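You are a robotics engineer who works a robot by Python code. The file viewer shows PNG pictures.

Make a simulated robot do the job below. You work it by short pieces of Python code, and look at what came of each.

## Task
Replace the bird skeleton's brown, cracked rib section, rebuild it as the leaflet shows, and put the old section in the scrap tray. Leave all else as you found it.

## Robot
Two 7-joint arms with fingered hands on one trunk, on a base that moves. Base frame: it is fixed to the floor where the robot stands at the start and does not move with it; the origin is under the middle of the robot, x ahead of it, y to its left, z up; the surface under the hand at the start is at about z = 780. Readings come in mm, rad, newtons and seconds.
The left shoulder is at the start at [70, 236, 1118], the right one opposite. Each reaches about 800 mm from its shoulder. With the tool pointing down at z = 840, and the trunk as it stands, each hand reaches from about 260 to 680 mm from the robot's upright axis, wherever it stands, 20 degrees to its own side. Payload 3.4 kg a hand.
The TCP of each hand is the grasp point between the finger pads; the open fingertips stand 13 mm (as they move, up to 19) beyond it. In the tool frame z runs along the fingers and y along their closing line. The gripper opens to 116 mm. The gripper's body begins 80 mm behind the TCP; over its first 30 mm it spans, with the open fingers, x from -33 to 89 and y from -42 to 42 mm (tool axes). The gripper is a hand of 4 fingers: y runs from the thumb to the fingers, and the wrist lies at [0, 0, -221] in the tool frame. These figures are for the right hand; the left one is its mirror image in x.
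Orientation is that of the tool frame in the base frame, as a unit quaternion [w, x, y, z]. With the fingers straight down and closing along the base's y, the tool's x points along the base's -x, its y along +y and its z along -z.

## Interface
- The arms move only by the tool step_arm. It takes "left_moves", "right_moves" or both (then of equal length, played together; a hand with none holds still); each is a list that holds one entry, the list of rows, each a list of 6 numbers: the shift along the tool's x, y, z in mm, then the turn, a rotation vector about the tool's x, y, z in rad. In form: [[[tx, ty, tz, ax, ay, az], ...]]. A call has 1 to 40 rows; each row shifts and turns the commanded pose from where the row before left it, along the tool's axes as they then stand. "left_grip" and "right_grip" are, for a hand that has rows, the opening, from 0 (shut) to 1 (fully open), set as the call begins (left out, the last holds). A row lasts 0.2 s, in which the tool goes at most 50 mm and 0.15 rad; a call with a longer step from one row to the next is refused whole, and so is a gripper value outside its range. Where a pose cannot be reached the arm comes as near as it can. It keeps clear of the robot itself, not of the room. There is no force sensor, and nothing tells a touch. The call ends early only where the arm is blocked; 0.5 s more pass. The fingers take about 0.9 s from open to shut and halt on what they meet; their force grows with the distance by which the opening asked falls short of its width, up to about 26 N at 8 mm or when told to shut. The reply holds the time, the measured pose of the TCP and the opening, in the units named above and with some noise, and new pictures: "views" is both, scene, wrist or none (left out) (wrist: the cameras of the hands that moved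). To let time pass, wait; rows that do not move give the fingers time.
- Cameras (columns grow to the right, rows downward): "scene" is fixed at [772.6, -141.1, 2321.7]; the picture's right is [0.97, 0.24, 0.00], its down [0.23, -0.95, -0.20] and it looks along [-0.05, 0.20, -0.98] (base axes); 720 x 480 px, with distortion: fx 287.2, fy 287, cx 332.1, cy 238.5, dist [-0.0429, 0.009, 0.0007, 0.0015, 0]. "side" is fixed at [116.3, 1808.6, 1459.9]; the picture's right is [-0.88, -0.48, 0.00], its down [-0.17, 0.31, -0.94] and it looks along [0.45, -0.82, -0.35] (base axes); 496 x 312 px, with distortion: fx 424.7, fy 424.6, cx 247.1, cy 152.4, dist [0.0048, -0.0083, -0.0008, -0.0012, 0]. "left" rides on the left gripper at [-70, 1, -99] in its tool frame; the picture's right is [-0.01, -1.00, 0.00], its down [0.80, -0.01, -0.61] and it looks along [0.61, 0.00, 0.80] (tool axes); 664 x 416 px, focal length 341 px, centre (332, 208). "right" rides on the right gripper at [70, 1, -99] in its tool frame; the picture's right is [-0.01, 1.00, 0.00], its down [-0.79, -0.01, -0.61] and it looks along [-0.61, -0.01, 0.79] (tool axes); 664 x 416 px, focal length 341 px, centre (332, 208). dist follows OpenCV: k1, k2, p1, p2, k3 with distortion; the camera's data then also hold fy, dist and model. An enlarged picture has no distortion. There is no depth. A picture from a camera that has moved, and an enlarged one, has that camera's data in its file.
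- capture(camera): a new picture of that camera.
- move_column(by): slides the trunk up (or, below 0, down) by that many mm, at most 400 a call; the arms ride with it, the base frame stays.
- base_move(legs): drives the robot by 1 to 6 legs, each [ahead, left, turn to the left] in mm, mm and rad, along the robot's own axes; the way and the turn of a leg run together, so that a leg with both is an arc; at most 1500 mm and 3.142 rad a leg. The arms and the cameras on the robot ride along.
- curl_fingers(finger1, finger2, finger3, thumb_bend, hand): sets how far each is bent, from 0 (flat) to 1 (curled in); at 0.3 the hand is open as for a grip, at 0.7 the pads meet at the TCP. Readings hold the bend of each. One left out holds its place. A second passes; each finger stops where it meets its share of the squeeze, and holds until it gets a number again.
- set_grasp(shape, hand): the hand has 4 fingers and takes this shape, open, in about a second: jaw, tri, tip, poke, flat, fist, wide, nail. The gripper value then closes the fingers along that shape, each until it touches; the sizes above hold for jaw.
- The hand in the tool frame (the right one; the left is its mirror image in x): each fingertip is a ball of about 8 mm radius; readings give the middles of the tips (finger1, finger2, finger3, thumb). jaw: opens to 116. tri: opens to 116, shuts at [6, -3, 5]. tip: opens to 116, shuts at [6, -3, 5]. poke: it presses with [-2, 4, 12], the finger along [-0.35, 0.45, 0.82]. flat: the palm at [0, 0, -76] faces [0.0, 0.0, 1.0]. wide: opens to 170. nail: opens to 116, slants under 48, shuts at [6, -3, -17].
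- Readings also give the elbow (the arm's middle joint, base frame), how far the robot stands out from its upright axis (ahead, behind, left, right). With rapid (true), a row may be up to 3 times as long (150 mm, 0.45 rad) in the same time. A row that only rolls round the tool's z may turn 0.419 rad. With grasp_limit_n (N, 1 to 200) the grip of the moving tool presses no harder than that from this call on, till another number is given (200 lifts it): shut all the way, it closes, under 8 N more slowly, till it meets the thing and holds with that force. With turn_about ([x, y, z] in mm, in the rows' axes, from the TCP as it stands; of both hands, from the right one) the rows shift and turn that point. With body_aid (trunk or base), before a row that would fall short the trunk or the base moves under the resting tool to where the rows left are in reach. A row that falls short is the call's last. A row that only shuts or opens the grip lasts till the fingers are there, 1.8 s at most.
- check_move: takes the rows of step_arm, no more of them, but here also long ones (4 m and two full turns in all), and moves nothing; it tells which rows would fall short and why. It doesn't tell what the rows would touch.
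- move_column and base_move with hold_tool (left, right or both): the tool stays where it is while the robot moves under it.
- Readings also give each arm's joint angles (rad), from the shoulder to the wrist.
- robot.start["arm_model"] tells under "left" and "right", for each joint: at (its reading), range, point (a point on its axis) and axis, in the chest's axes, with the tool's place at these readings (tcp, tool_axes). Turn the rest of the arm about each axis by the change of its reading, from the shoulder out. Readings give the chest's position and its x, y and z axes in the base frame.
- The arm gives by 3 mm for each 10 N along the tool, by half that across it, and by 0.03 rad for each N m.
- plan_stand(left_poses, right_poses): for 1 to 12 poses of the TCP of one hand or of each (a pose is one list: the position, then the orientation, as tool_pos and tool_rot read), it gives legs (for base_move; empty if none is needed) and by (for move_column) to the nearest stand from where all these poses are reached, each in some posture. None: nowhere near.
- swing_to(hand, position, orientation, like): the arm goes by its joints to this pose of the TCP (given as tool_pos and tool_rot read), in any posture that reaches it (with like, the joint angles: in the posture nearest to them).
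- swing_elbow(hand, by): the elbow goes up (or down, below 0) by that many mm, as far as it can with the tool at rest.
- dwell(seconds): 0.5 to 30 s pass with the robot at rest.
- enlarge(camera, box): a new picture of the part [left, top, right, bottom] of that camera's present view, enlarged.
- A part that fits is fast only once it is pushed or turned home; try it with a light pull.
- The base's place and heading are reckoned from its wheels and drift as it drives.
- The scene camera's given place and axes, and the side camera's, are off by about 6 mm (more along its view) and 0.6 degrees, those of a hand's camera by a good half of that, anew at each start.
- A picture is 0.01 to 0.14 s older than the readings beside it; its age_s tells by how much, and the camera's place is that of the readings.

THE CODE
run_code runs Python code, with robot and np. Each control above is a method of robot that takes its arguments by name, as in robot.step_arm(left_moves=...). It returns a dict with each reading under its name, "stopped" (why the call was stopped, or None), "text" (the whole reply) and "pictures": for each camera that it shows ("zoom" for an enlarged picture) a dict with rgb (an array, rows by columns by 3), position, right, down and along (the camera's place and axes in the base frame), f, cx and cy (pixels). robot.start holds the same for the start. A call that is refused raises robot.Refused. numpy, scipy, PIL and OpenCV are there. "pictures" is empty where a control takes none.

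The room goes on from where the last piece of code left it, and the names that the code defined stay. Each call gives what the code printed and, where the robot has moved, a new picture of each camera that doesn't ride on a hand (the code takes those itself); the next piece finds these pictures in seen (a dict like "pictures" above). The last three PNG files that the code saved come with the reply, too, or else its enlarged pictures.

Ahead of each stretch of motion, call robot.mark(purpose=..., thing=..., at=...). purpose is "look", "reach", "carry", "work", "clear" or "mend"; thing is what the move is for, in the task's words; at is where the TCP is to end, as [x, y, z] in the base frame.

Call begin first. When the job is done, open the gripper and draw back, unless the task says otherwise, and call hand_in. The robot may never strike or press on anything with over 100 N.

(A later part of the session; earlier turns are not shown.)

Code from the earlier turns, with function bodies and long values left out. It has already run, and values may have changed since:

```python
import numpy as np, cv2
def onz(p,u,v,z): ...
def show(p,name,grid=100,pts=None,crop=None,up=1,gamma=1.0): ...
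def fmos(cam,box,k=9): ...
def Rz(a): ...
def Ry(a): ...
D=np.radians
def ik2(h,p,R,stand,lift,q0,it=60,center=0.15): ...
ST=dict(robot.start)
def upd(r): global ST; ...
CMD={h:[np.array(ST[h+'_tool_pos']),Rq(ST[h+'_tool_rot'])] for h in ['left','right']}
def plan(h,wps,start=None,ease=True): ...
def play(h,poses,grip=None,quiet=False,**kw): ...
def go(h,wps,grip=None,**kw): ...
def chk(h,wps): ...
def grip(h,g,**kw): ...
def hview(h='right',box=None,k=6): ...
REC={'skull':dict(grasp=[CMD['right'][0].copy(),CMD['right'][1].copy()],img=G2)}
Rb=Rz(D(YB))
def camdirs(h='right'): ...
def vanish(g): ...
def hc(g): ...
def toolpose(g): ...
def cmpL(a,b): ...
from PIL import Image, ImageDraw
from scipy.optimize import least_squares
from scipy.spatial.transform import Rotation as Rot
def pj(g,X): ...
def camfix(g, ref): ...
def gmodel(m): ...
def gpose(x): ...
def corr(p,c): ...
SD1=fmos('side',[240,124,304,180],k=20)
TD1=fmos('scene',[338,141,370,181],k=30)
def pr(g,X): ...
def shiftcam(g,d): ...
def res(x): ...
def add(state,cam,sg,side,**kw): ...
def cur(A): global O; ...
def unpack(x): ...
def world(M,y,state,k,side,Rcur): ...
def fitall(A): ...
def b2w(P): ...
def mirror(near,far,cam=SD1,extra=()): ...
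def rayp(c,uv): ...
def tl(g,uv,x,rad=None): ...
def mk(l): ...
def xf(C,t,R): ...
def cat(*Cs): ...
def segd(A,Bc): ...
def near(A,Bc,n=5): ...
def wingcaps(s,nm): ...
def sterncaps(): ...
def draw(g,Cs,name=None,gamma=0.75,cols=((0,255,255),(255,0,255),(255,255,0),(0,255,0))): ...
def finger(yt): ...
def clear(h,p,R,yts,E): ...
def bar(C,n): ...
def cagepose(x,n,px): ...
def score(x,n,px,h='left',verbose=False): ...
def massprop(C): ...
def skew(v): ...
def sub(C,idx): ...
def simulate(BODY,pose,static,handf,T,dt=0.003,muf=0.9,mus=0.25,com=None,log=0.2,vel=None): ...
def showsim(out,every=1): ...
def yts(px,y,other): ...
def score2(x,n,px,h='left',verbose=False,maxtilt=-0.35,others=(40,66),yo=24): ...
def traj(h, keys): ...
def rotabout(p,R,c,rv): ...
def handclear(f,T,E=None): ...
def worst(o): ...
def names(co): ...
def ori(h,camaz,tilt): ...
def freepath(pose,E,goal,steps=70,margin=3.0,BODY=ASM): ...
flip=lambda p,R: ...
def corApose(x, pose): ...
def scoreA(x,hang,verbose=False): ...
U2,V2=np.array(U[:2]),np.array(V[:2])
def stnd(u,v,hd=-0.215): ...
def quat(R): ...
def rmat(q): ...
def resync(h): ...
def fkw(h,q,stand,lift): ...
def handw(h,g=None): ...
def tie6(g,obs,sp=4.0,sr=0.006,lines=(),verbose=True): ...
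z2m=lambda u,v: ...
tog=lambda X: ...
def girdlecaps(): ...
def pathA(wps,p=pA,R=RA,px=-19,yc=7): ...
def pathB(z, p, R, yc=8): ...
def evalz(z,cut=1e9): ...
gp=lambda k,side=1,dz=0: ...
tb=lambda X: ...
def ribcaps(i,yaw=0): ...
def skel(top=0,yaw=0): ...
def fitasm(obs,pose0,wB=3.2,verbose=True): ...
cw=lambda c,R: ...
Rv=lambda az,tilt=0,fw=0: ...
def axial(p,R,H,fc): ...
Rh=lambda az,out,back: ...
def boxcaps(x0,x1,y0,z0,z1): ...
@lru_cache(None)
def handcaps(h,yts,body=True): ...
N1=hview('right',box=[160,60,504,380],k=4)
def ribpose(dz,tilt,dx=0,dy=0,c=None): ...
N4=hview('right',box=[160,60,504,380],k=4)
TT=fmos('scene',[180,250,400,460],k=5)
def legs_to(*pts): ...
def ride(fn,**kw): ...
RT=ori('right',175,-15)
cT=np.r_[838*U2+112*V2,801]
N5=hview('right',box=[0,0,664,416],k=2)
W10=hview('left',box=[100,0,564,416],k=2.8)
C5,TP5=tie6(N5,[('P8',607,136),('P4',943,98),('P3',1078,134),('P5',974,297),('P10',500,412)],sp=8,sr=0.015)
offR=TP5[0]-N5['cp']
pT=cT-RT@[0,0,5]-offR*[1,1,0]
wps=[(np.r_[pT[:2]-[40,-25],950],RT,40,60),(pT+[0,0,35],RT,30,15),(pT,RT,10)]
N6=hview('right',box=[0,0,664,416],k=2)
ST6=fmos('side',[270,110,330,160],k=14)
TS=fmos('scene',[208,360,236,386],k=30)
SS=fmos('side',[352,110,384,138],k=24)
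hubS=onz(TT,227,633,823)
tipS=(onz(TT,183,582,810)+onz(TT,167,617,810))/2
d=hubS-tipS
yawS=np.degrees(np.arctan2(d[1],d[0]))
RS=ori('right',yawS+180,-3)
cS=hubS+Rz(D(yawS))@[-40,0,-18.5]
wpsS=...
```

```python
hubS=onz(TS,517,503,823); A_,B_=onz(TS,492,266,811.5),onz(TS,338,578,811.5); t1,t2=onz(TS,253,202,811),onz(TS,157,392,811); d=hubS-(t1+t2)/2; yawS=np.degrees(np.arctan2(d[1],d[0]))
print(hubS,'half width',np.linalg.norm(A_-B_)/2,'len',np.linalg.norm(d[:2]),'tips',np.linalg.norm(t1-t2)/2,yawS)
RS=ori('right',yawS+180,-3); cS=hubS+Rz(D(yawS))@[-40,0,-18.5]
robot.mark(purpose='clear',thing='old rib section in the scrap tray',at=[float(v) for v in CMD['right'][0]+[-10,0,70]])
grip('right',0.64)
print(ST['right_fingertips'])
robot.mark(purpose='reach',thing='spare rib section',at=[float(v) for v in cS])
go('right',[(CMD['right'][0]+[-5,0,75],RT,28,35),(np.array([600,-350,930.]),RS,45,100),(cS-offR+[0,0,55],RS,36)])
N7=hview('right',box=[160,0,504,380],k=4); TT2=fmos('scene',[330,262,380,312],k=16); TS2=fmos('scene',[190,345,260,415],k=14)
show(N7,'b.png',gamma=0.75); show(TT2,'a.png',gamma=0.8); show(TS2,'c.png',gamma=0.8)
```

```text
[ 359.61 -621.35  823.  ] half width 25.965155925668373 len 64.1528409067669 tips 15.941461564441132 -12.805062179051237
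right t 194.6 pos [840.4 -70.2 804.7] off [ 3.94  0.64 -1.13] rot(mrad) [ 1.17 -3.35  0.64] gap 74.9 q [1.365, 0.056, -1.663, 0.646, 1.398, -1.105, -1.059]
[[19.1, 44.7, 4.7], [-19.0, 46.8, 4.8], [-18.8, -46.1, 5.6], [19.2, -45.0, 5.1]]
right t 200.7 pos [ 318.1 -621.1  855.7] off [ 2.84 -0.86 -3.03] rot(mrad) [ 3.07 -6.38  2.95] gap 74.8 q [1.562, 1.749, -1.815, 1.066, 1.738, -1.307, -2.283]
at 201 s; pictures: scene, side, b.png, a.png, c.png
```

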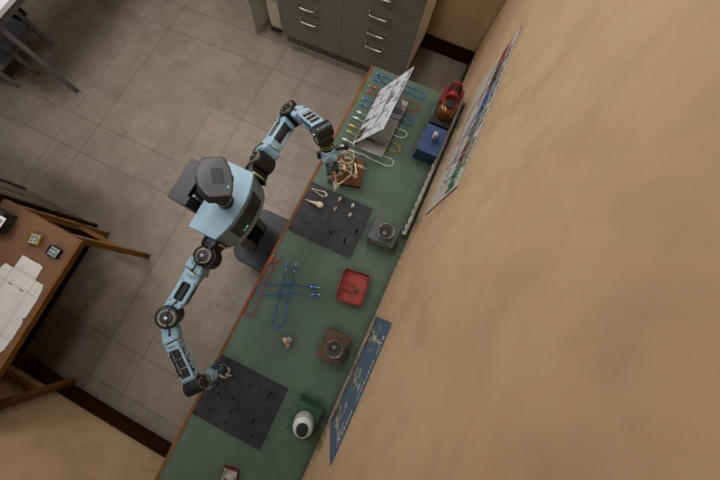

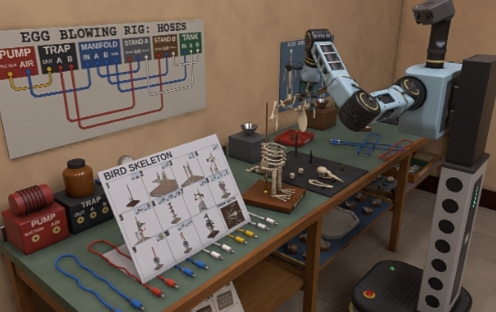

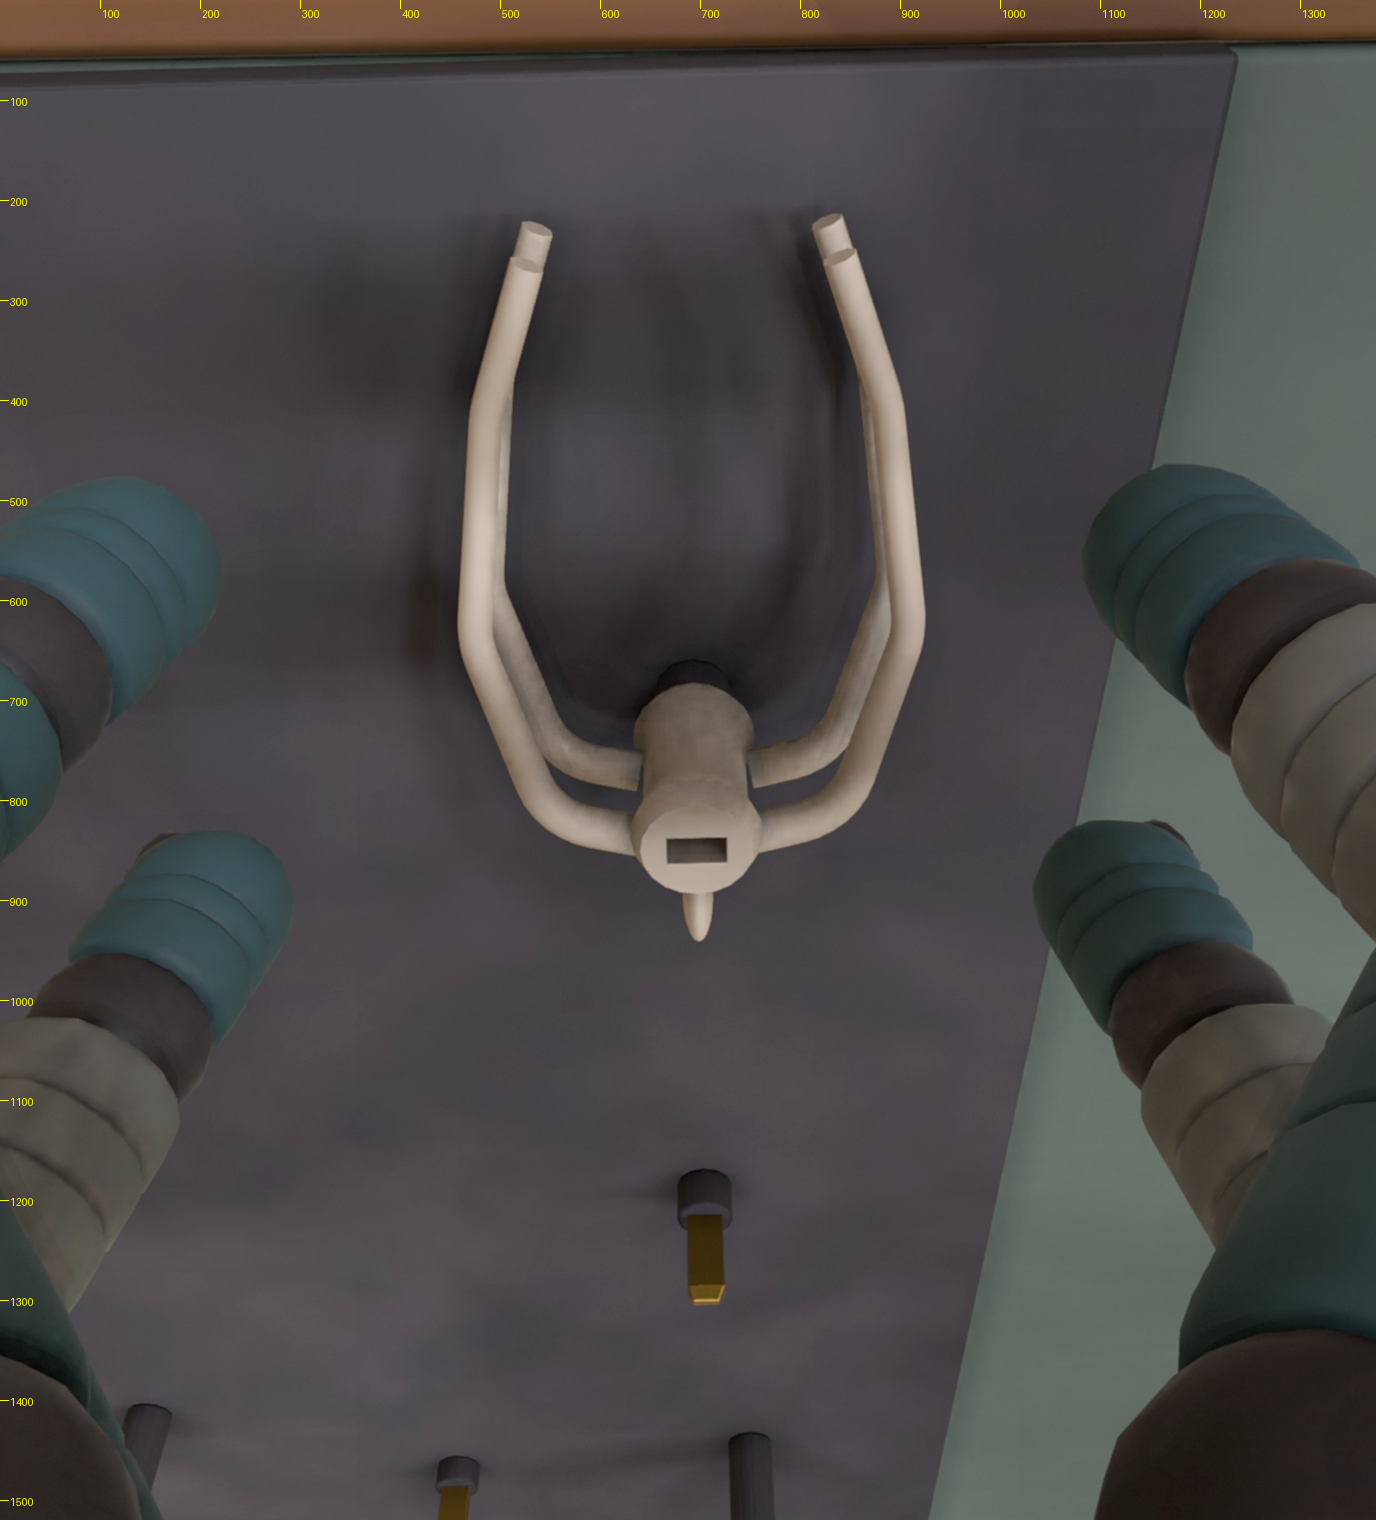

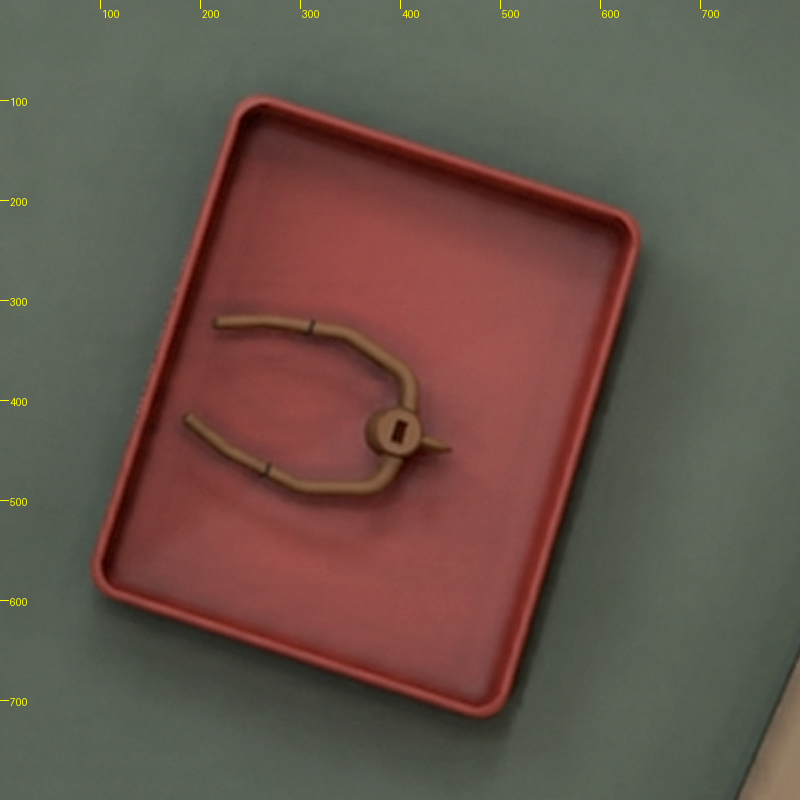

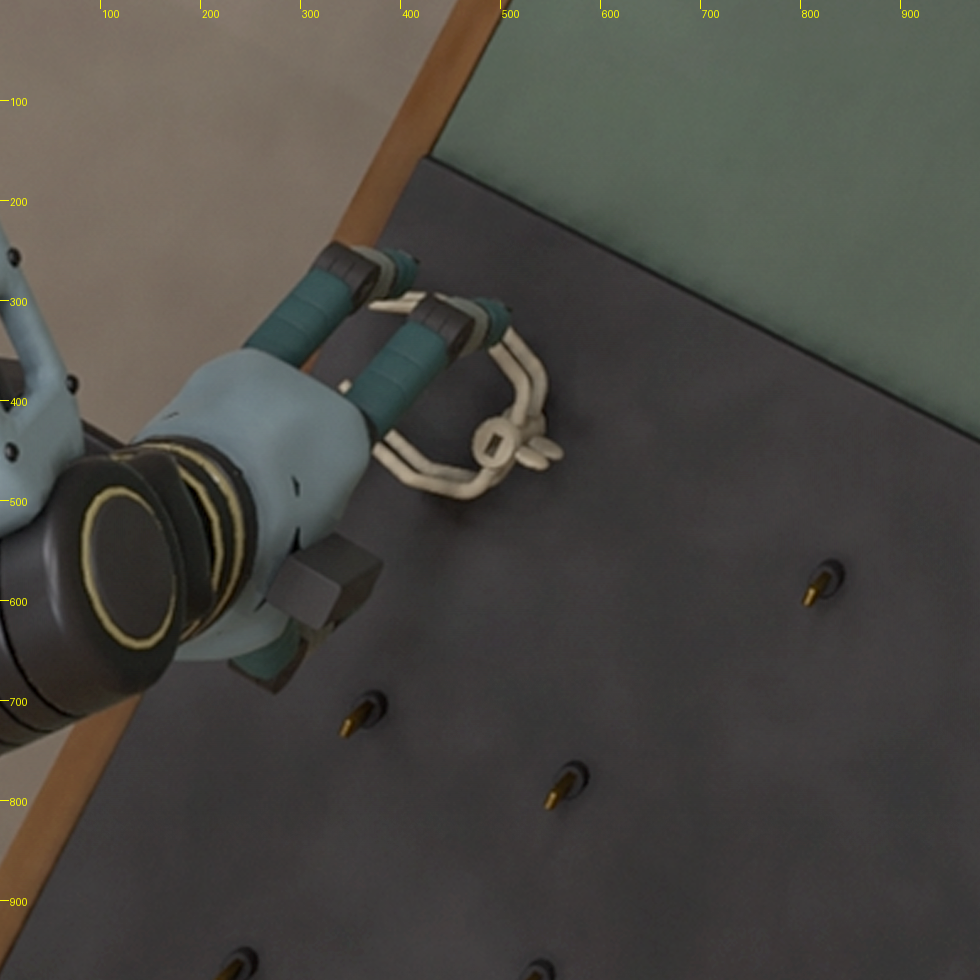

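```python
def ribpts(m):
    a,b,c,b2,sx,sz=m
    return dict(h1=(-2,-3.8,0),h2=(-2,3.8,0),h3=(2,3.8,0),h4=(2,-3.8,0),h=(0,0,0),um=(-a,-b,-c),up=(-a,b,-c),lm=(-a,-b2,-c-14.1),lp=(-a,b2,-c-14.1),sp=(sx,0,sz))
oN4=dict(h1=(633,919),h2=(707,919),h3=(707,940),h4=(634,941),um=(450,288),up=(869,285),lm=(470,203),lp=(852,199),sp=(671,998))
oN7=dict(h1=(667,839),h2=(727,837),h3=(727,862),h4=(667,863),um=(527,266),up=(840,257),lm=(537,229),lp=(828,221),sp=(699,940))
cN1=shiftcam(hc(N1),np.r_[0.3,1.4,0,0,0,0])
views=[(0,hc(N4),oN4,1.5),(1,hc(N7),oN7,1.5),(2,cN1,dict(h1=(628,751),h2=(684,748),up=(751,266),lm=(465,216),lp=(748,196)),3),(2,SD1,dict(up=(873,381),um=(927,323),lp=(868,461),lm=(924,404),h=(531,235)),4),(2,TD1,dict(up=(108,273),lp=(106,319)),4)]
P0=[(np.array([722,574,1171.]),Rb),(hubS-offR,Rz(D(yawS))),(np.array([721.5,573.9,1012.5]),Rb)]
def pose6(x,P): return P[0]+x[:3],Rot.from_rotvec(x[3:]).as_matrix()@P[1]
def res(x):
    M=ribpts(x[:6]); r=[]
    for i,cam,ob,sg in views:
        t,R=pose6(x[6+6*i:12+6*i],P0[i])
        for k,uv in ob.items(): r+=list((pj(cam,t+R@M[k])-uv)/(sg*(2 if k=='sp' else 1)))
    r+=list(x[18:21]/[0.6,0.6,1.5])+list(x[21:23]/0.015)+list(x[15:17]/0.025)
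    return np.array(r)
s=least_squares(res,np.r_[66,15,11.5,15,19,-4,np.zeros(18)],x_scale='jac'); RM=s.x[:6].copy(); print(RM.round(1),np.sqrt(np.mean(s.fun**2)))
Ps=[pose6(s.x[6+6*i:12+6*i],P0[i]) for i in range(3)]
for t,R in Ps: print(t.round(1),np.degrees(Rot.from_matrix(R).as_euler('xyz')).round(1))
tp,tR=toolpose(N4); IHR=(tR.T@(Ps[0][0]-tp),tR.T@Ps[0][1]); print('in hand',IHR[0].round(1),np.degrees(Rot.from_matrix(IHR[1]@np.diag([-1,1,-1])).as_rotvec()).round(1))
Rt=Ps[1][1]@IHR[1].T; pt=Ps[1][0]-Rt@IHR[0]; tp7,tR7=toolpose(N7); print('target tool',pt.round(1),np.degrees(Rot.from_matrix(Rt@tR7.T).as_rotvec()).round(1),'now',tp7.round(1),CMD['right'][0])
```

```text
[66.3 15.9 12.9 15.9 17.7 -2.9] 0.53280696356444
[ 723.9  573.  1169.1] [-0.2  2.5  2.3]
[ 352.6 -625.2  824.6] [ -0.2  -2.1 -12. ]
[ 721.7  573.9 1012.4] [-0.2 -0.2  6.7]
in hand [-40.6   0.3 -10.1] [0.2 5.4 0.4]
target tool [ 314.5 -617.6  809.3] [-1.1 -4.2  1. ] now [ 317.7 -620.9  856.1] [ 315.26 -620.24  858.73]
at 201 s; pictures: none, as the robot has not moved
```

```python
Rsec=Rz(D(-12.0))@Ry(D(-1.0)); Rt=Rsec@IHR[1].T; pt=Ps[1][0]-Rt@IHR[0]
dcmd=CMD['right'][0]-tp7; Rc_=CMD['right'][1]@tR7.T
print(pt,dcmd)
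go('right',[(pt+dcmd+[0,0,22],Rc_@Rt,14,8),(pt+dcmd,Rc_@Rt,8)])
N8=hview('right',box=[160,60,504,380],k=4)
Image.fromarray(((N8['rgb'].astype(float)*0.6+N4['rgb']*0.4)).astype(np.uint8)).save('a.png'); show(N8,'b.png',gamma=0.75)
```

```text
[ 314.18 -617.48  810.06] [-2.39  0.69  2.6 ]
right t 202.0 pos [ 316.4 -617.1  808.2] off [ 4.61 -0.31 -4.46] rot(mrad) [-0.03 -2.19  4.62] gap 74.8 q [1.525, 1.744, -1.965, 1.068, 1.887, -1.112, -2.353]
at 202 s; pictures: scene, side, a.png, b.png
```

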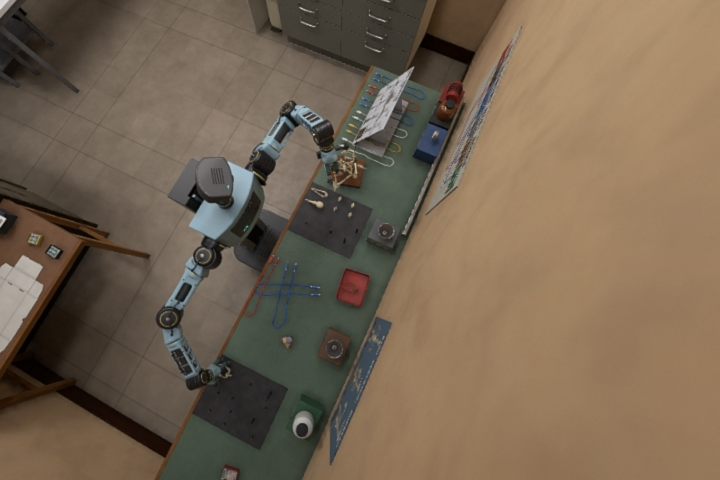

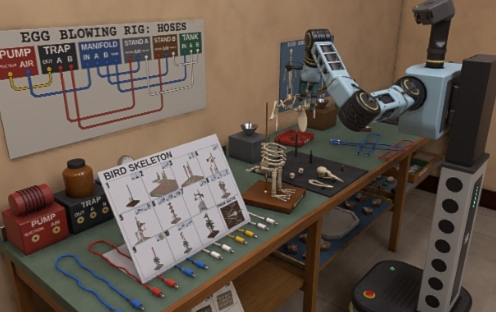

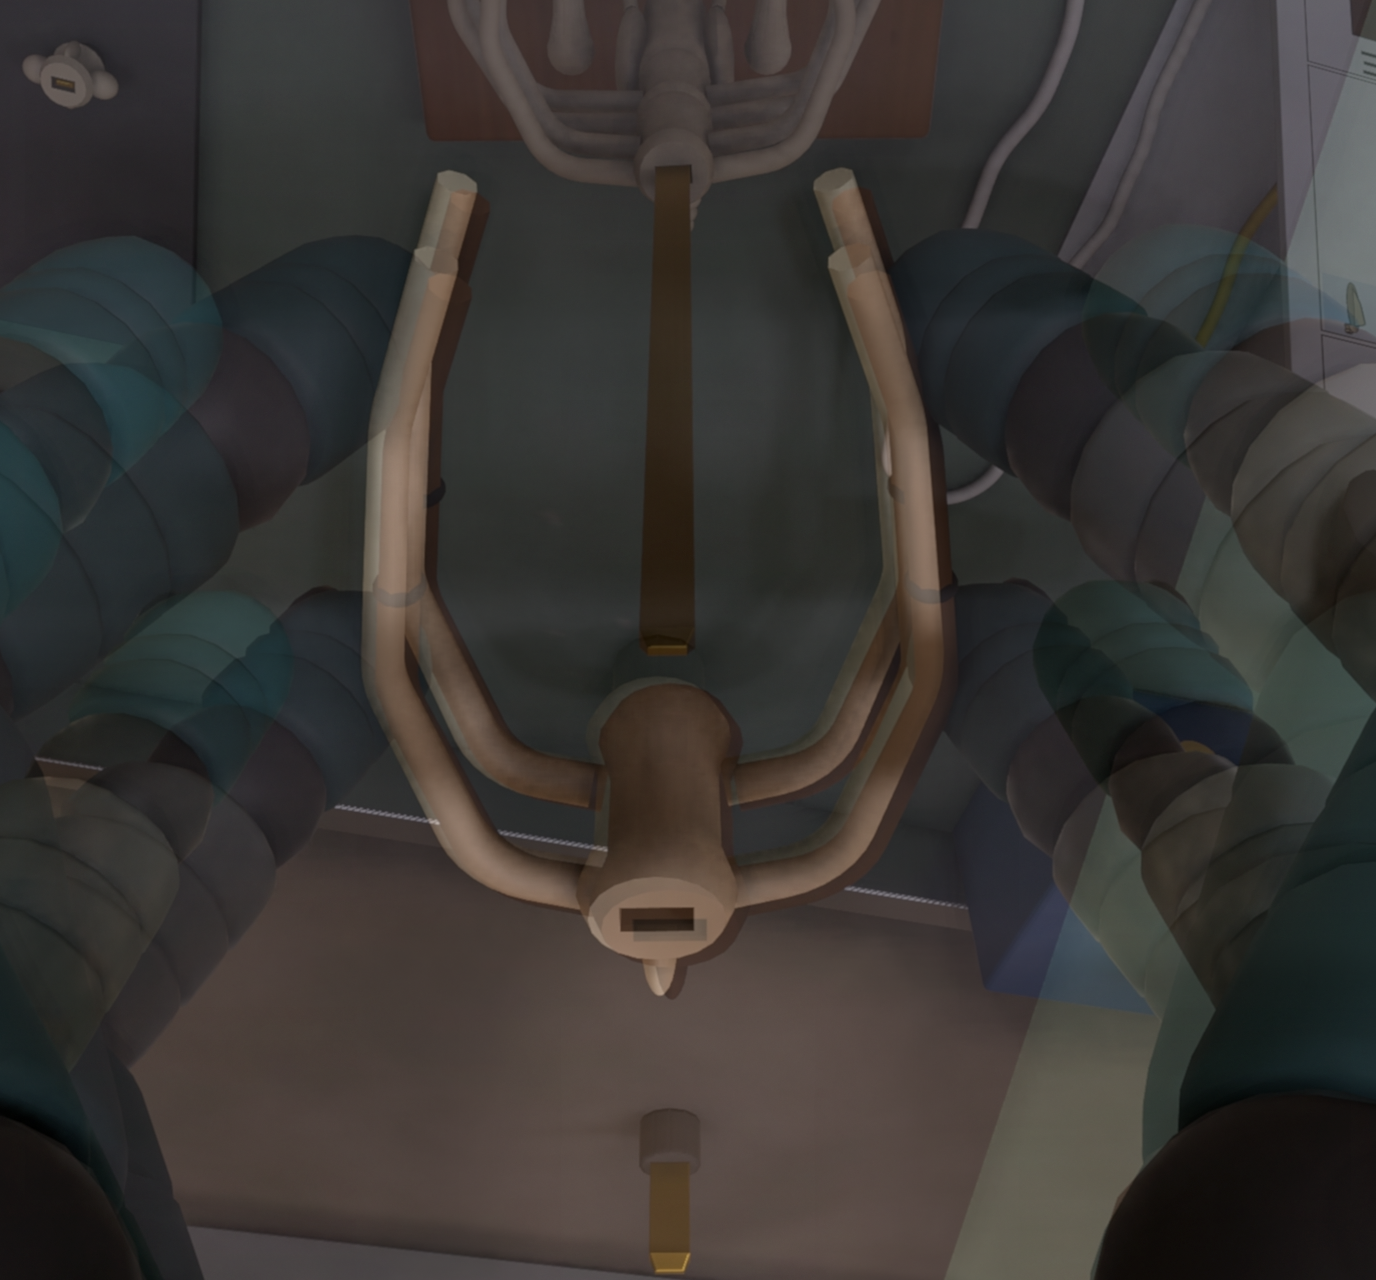

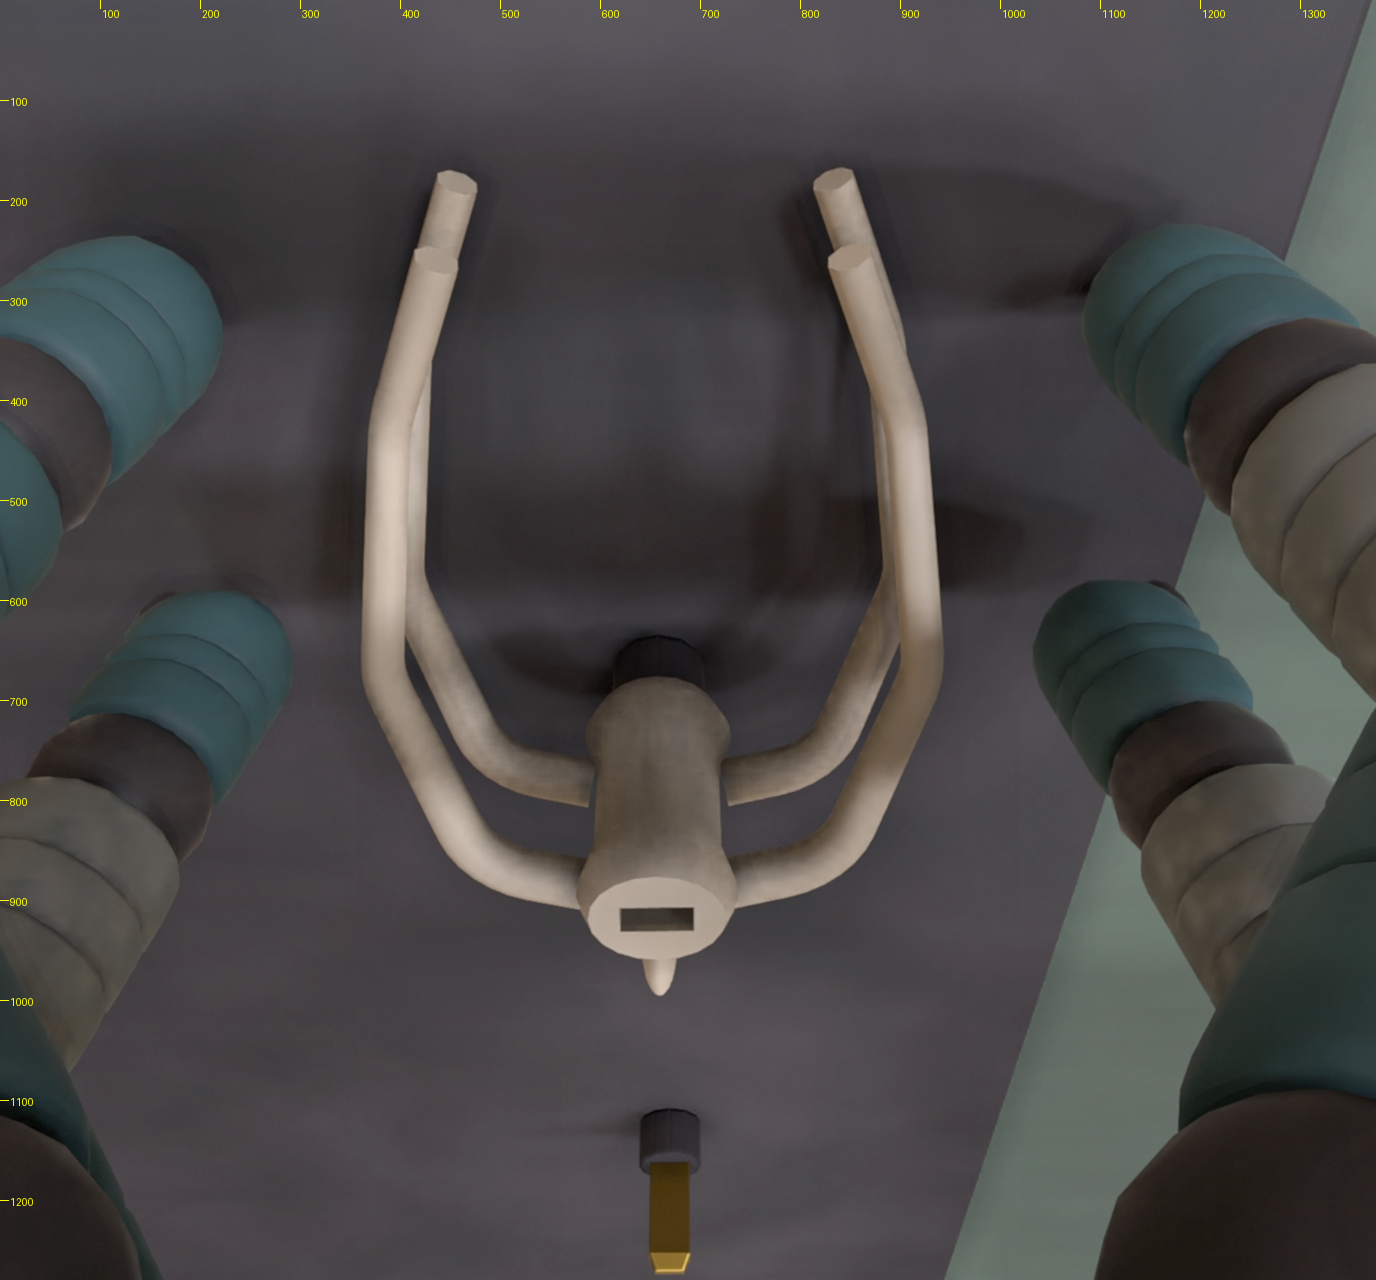

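```python
import inspect, time
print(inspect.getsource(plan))
N9=hview('right',box=[160,60,504,380],k=4)
a=show(N9,None,100,gamma=.8); b=show(REC['rib']['img'],None,100,gamma=.8)
Image.fromarray(np.hstack([np.array(a),np.array(b)])).resize((2000,930)).save('a.png')
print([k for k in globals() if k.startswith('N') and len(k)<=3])
print({k:(v if k.startswith(('cmd','tips','read')) else None) for k,v in REC['rib'].items()})
s=robot.capture(camera='scene')['pictures']['scene']; Image.fromarray(s['rgb']).resize((1440,960)).save('b.png')
```

```text
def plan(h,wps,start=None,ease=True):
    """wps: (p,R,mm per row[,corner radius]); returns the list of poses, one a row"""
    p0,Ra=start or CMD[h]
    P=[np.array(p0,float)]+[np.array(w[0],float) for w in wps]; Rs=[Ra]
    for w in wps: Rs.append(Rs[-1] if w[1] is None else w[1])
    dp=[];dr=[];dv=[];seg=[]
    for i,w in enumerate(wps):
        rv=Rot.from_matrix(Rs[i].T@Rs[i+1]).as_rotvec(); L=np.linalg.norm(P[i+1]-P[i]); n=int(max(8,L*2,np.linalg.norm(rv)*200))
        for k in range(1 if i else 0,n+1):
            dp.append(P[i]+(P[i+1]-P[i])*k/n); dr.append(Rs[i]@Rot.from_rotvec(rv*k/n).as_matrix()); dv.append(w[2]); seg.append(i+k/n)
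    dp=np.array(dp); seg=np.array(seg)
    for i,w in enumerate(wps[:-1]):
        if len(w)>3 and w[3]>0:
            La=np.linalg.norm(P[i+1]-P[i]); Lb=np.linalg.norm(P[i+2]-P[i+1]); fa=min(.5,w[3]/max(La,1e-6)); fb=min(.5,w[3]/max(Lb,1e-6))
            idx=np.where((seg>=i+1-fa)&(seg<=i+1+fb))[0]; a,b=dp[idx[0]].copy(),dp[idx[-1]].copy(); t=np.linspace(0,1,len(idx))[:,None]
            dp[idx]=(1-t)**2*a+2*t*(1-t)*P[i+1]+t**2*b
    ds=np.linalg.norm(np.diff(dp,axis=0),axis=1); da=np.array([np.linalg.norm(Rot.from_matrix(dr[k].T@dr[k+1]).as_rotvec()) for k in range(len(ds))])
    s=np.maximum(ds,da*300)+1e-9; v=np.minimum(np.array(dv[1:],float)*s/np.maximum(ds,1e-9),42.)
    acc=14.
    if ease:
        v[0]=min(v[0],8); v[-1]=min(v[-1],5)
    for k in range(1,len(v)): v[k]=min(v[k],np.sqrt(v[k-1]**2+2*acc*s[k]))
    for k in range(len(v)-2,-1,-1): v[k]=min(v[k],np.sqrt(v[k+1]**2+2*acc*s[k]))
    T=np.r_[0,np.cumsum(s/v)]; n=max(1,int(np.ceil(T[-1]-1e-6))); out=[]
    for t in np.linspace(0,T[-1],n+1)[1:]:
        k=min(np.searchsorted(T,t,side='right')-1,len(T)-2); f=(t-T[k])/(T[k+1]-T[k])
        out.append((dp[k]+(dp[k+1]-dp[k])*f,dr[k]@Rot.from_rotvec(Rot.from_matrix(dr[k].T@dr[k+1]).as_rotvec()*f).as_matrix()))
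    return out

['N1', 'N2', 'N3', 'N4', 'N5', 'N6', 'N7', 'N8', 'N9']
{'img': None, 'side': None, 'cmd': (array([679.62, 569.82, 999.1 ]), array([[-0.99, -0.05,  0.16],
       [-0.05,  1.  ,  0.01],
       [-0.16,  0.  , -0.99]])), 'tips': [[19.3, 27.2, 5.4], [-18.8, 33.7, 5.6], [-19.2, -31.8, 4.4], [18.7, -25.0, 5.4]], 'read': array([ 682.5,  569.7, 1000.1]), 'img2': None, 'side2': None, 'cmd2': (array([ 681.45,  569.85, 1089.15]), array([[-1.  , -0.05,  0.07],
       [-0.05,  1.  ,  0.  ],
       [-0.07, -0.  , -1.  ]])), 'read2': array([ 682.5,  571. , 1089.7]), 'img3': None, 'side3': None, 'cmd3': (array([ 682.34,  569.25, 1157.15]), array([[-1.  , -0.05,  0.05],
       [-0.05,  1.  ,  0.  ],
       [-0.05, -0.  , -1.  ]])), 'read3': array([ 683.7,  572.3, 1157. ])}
at 202 s; pictures: a.png, b.png
```

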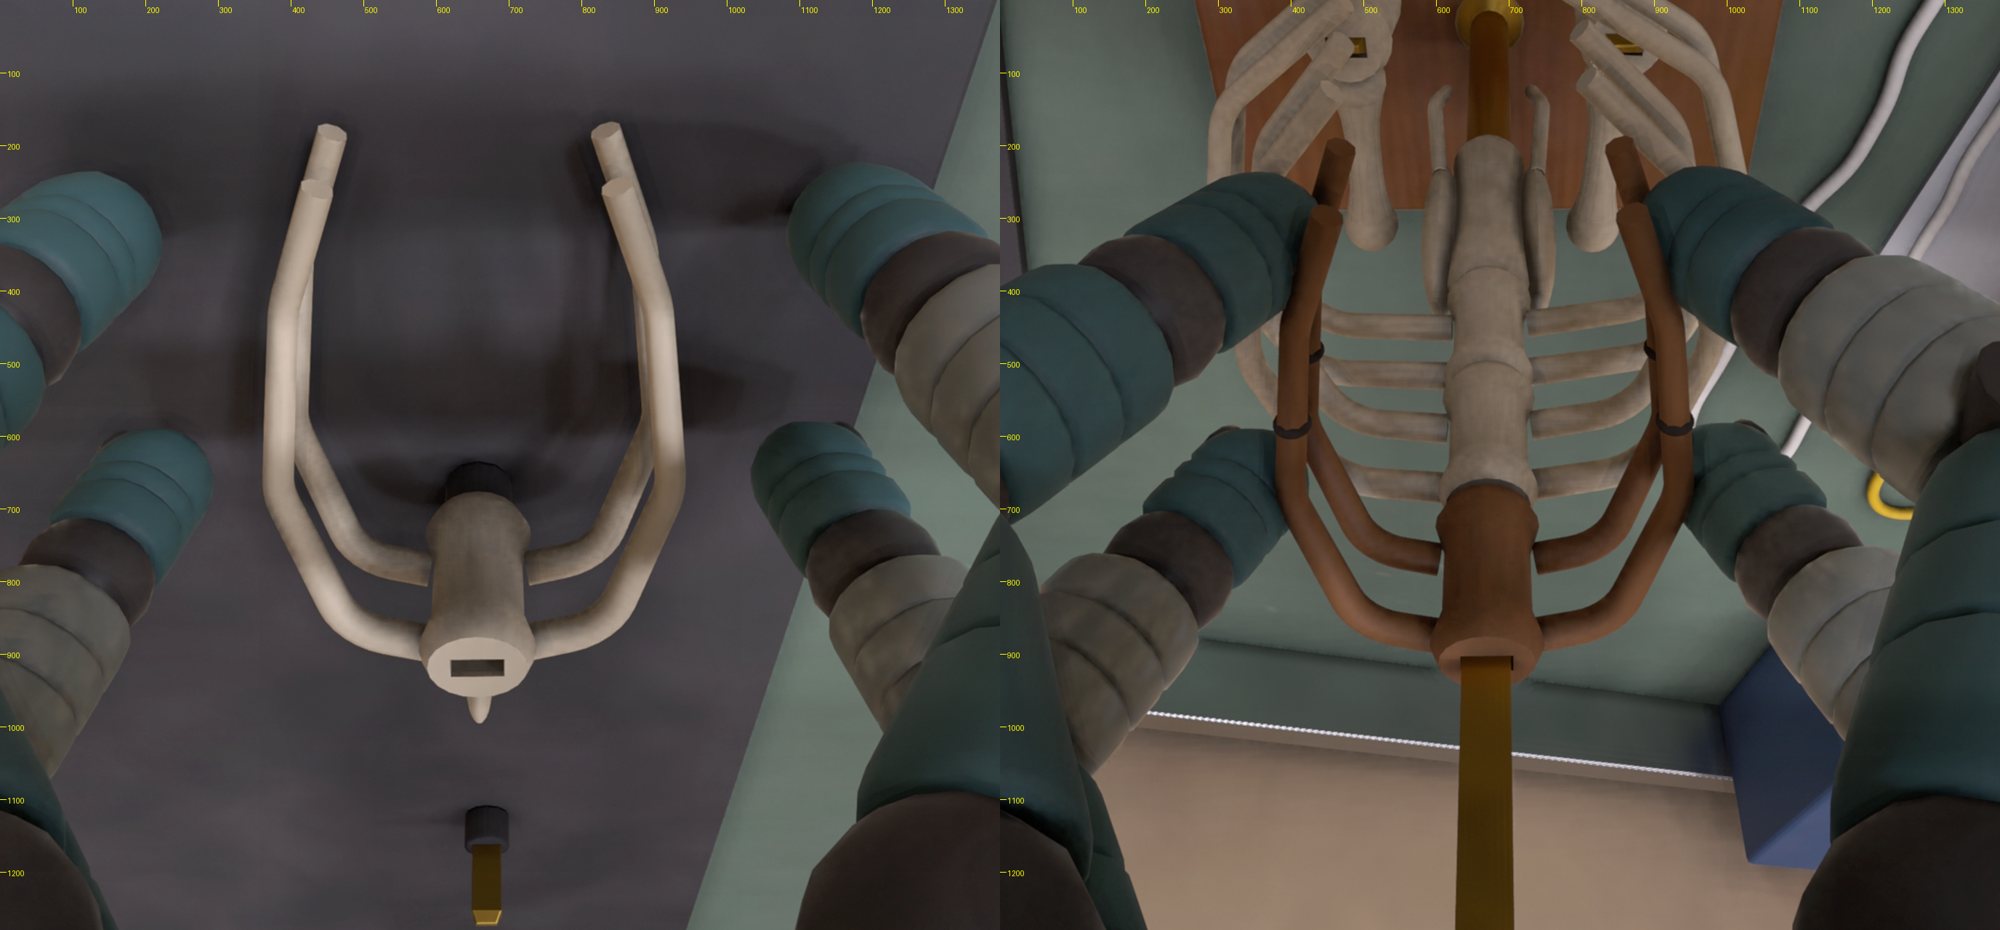

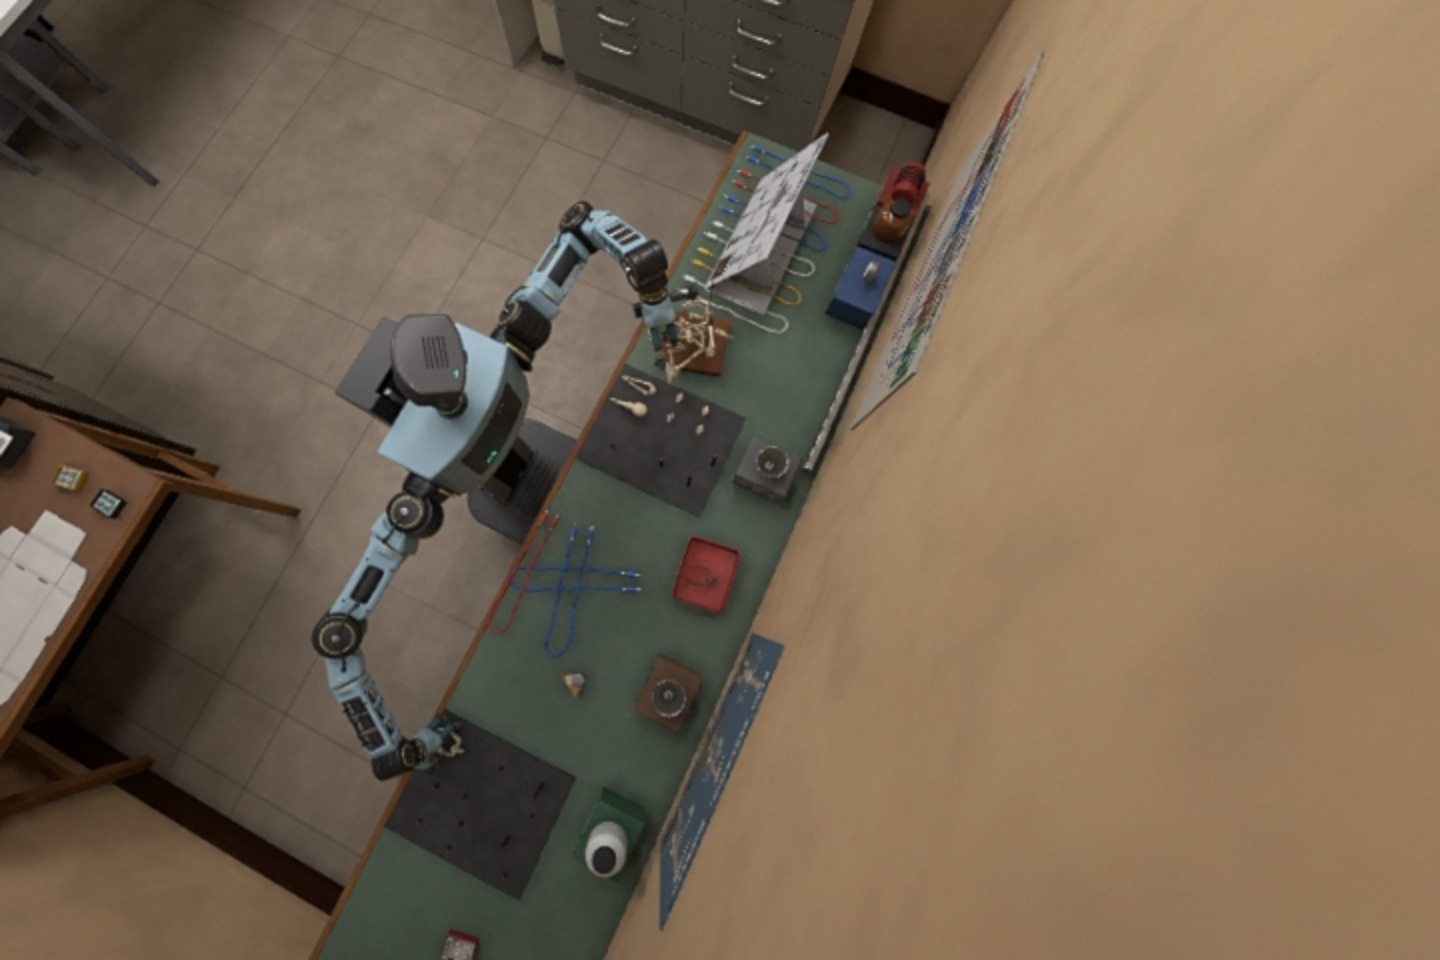

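```python
a=show(N9,None,100,gamma=.8); b=show(N4,None,100,gamma=.8)
Image.fromarray(np.hstack([np.array(a),np.array(b)])).resize((2000,930)).save('a.png')
bl=(0.5*N9['rgb'].astype(float)+0.5*N4['rgb'].astype(float)).astype(np.uint8)
show(bl,'b.png',100,gamma=.7)
print(RM, {k:np.round(v,1) for k,v in ribpts(RM).items()})
print(camdirs('right'))
```

```text
[66.3  15.9  12.93 15.95 17.74 -2.87] {'h1': array([-2. , -3.8,  0. ]), 'h2': array([-2. ,  3.8,  0. ]), 'h3': array([2. , 3.8, 0. ]), 'h4': array([ 2. , -3.8,  0. ]), 'h': array([0, 0, 0]), 'um': array([-66.3, -15.9, -12.9]), 'up': array([-66.3,  15.9, -12.9]), 'lm': array([-66.3, -15.9, -27. ]), 'lp': array([-66.3,  15.9, -27. ]), 'sp': array([17.7,  0. , -2.9])}
(array([0.21, 0.98, 0.  ]), array([ 0.98, -0.21,  0.  ]))
at 202 s; pictures: a.png, b.png
```

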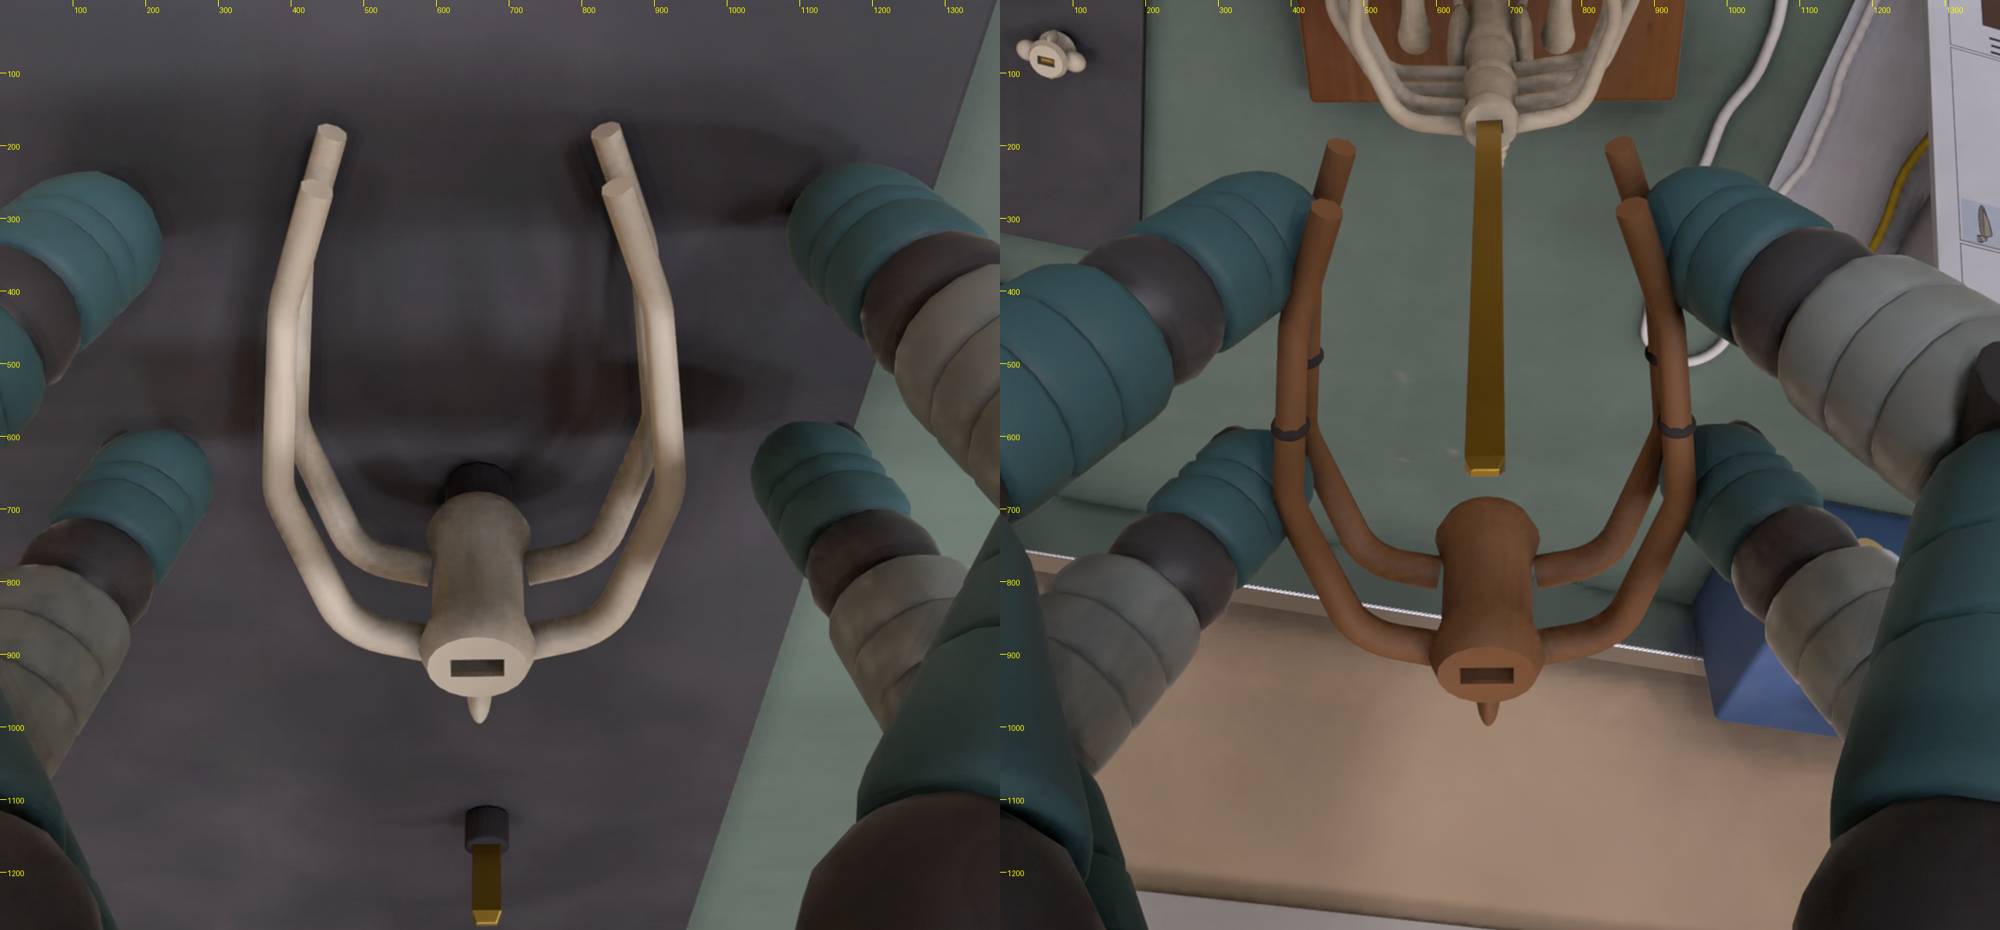

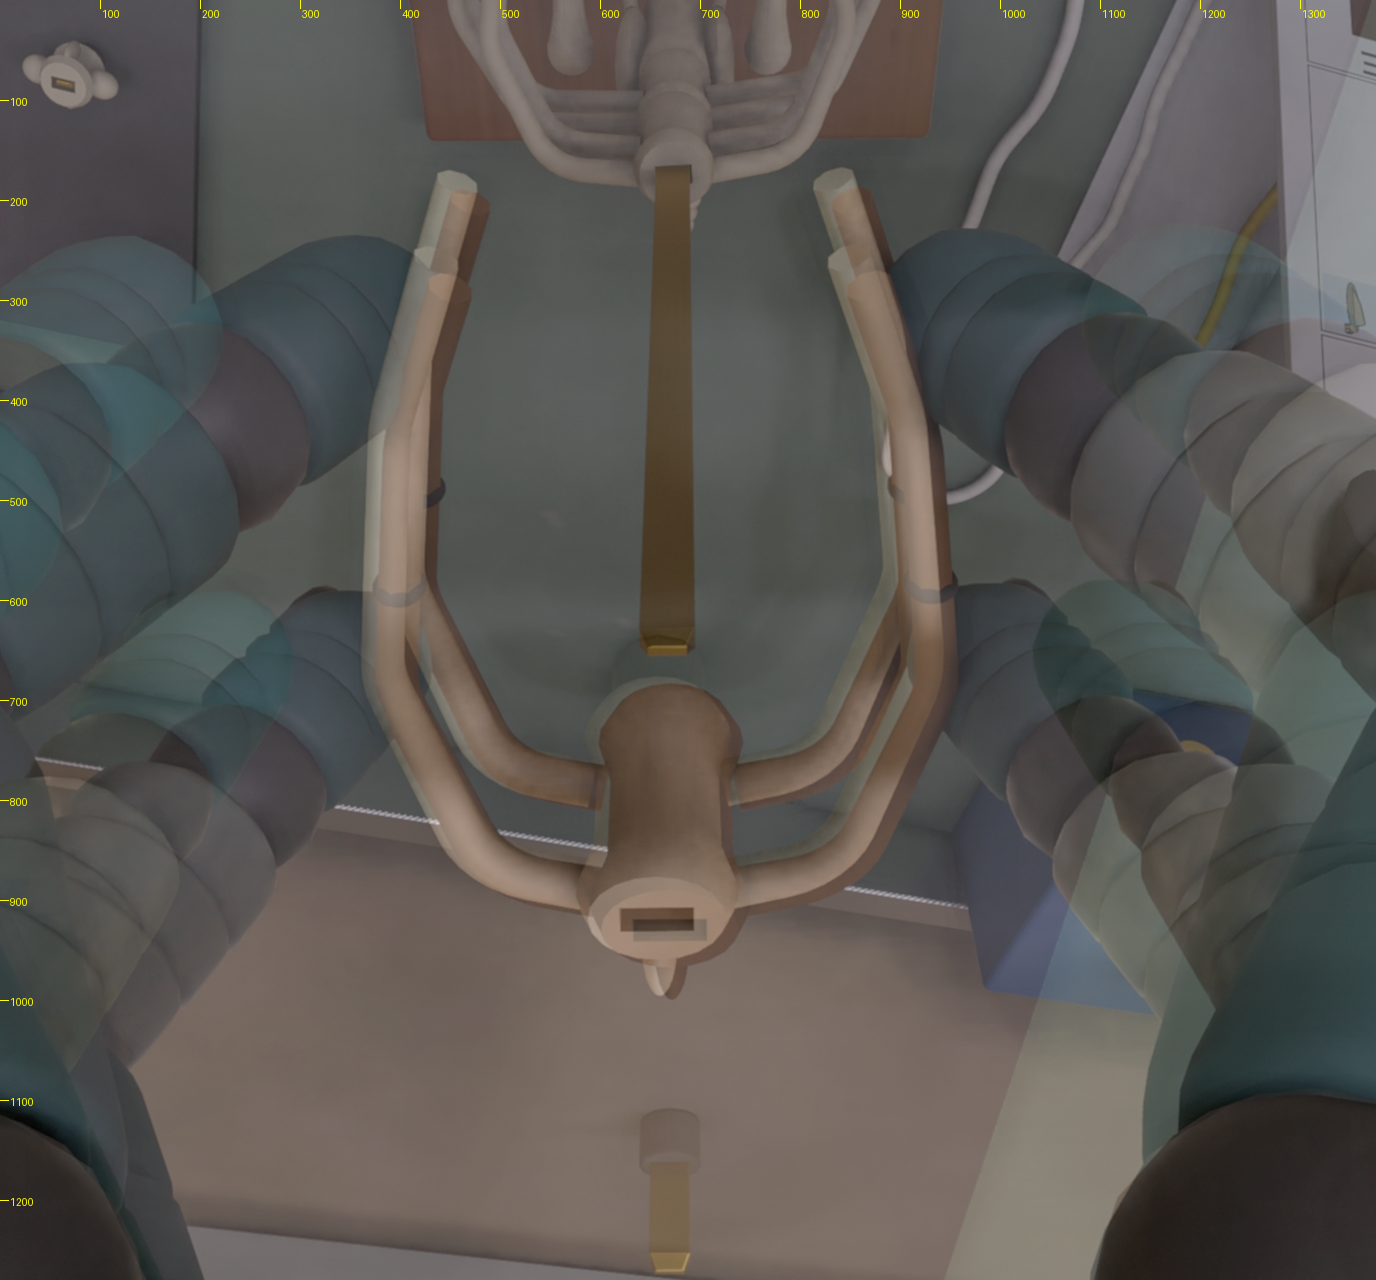

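```python
r_,d_=camdirs('right')
tgt=CMD['right'][0]-1.35*r_-1.2*d_
robot.mark(purpose='reach',thing='spare rib section',at=[float(x) for x in tgt])
play('right',[(tgt,CMD['right'][1])]*5,grip=0.0,grasp_limit_n=3)
print(ST['right_fingertips'])
N10=hview('right',box=[160,60,504,380],k=4)
a=show(N10,None,100,gamma=.8); b=show(N4,None,100,gamma=.8)
Image.fromarray(np.hstack([np.array(a),np.array(b)])).resize((2000,930)).save('a.png')
```

```text
right t 203.6 pos [ 316.3 -618.4  808.3] off [ 5.97 -0.54 -4.36] rot(mrad) [-0.03 -2.19  4.62] gap 39.6 q [1.525, 1.744, -1.97, 1.061, 1.894, -1.11, -2.36]
[[19.2, 28.0, 4.5], [-19.0, 33.0, 4.8], [-18.9, -32.9, 4.9], [19.3, -24.7, 5.5]]
at 204 s; pictures: scene, side, a.png
```

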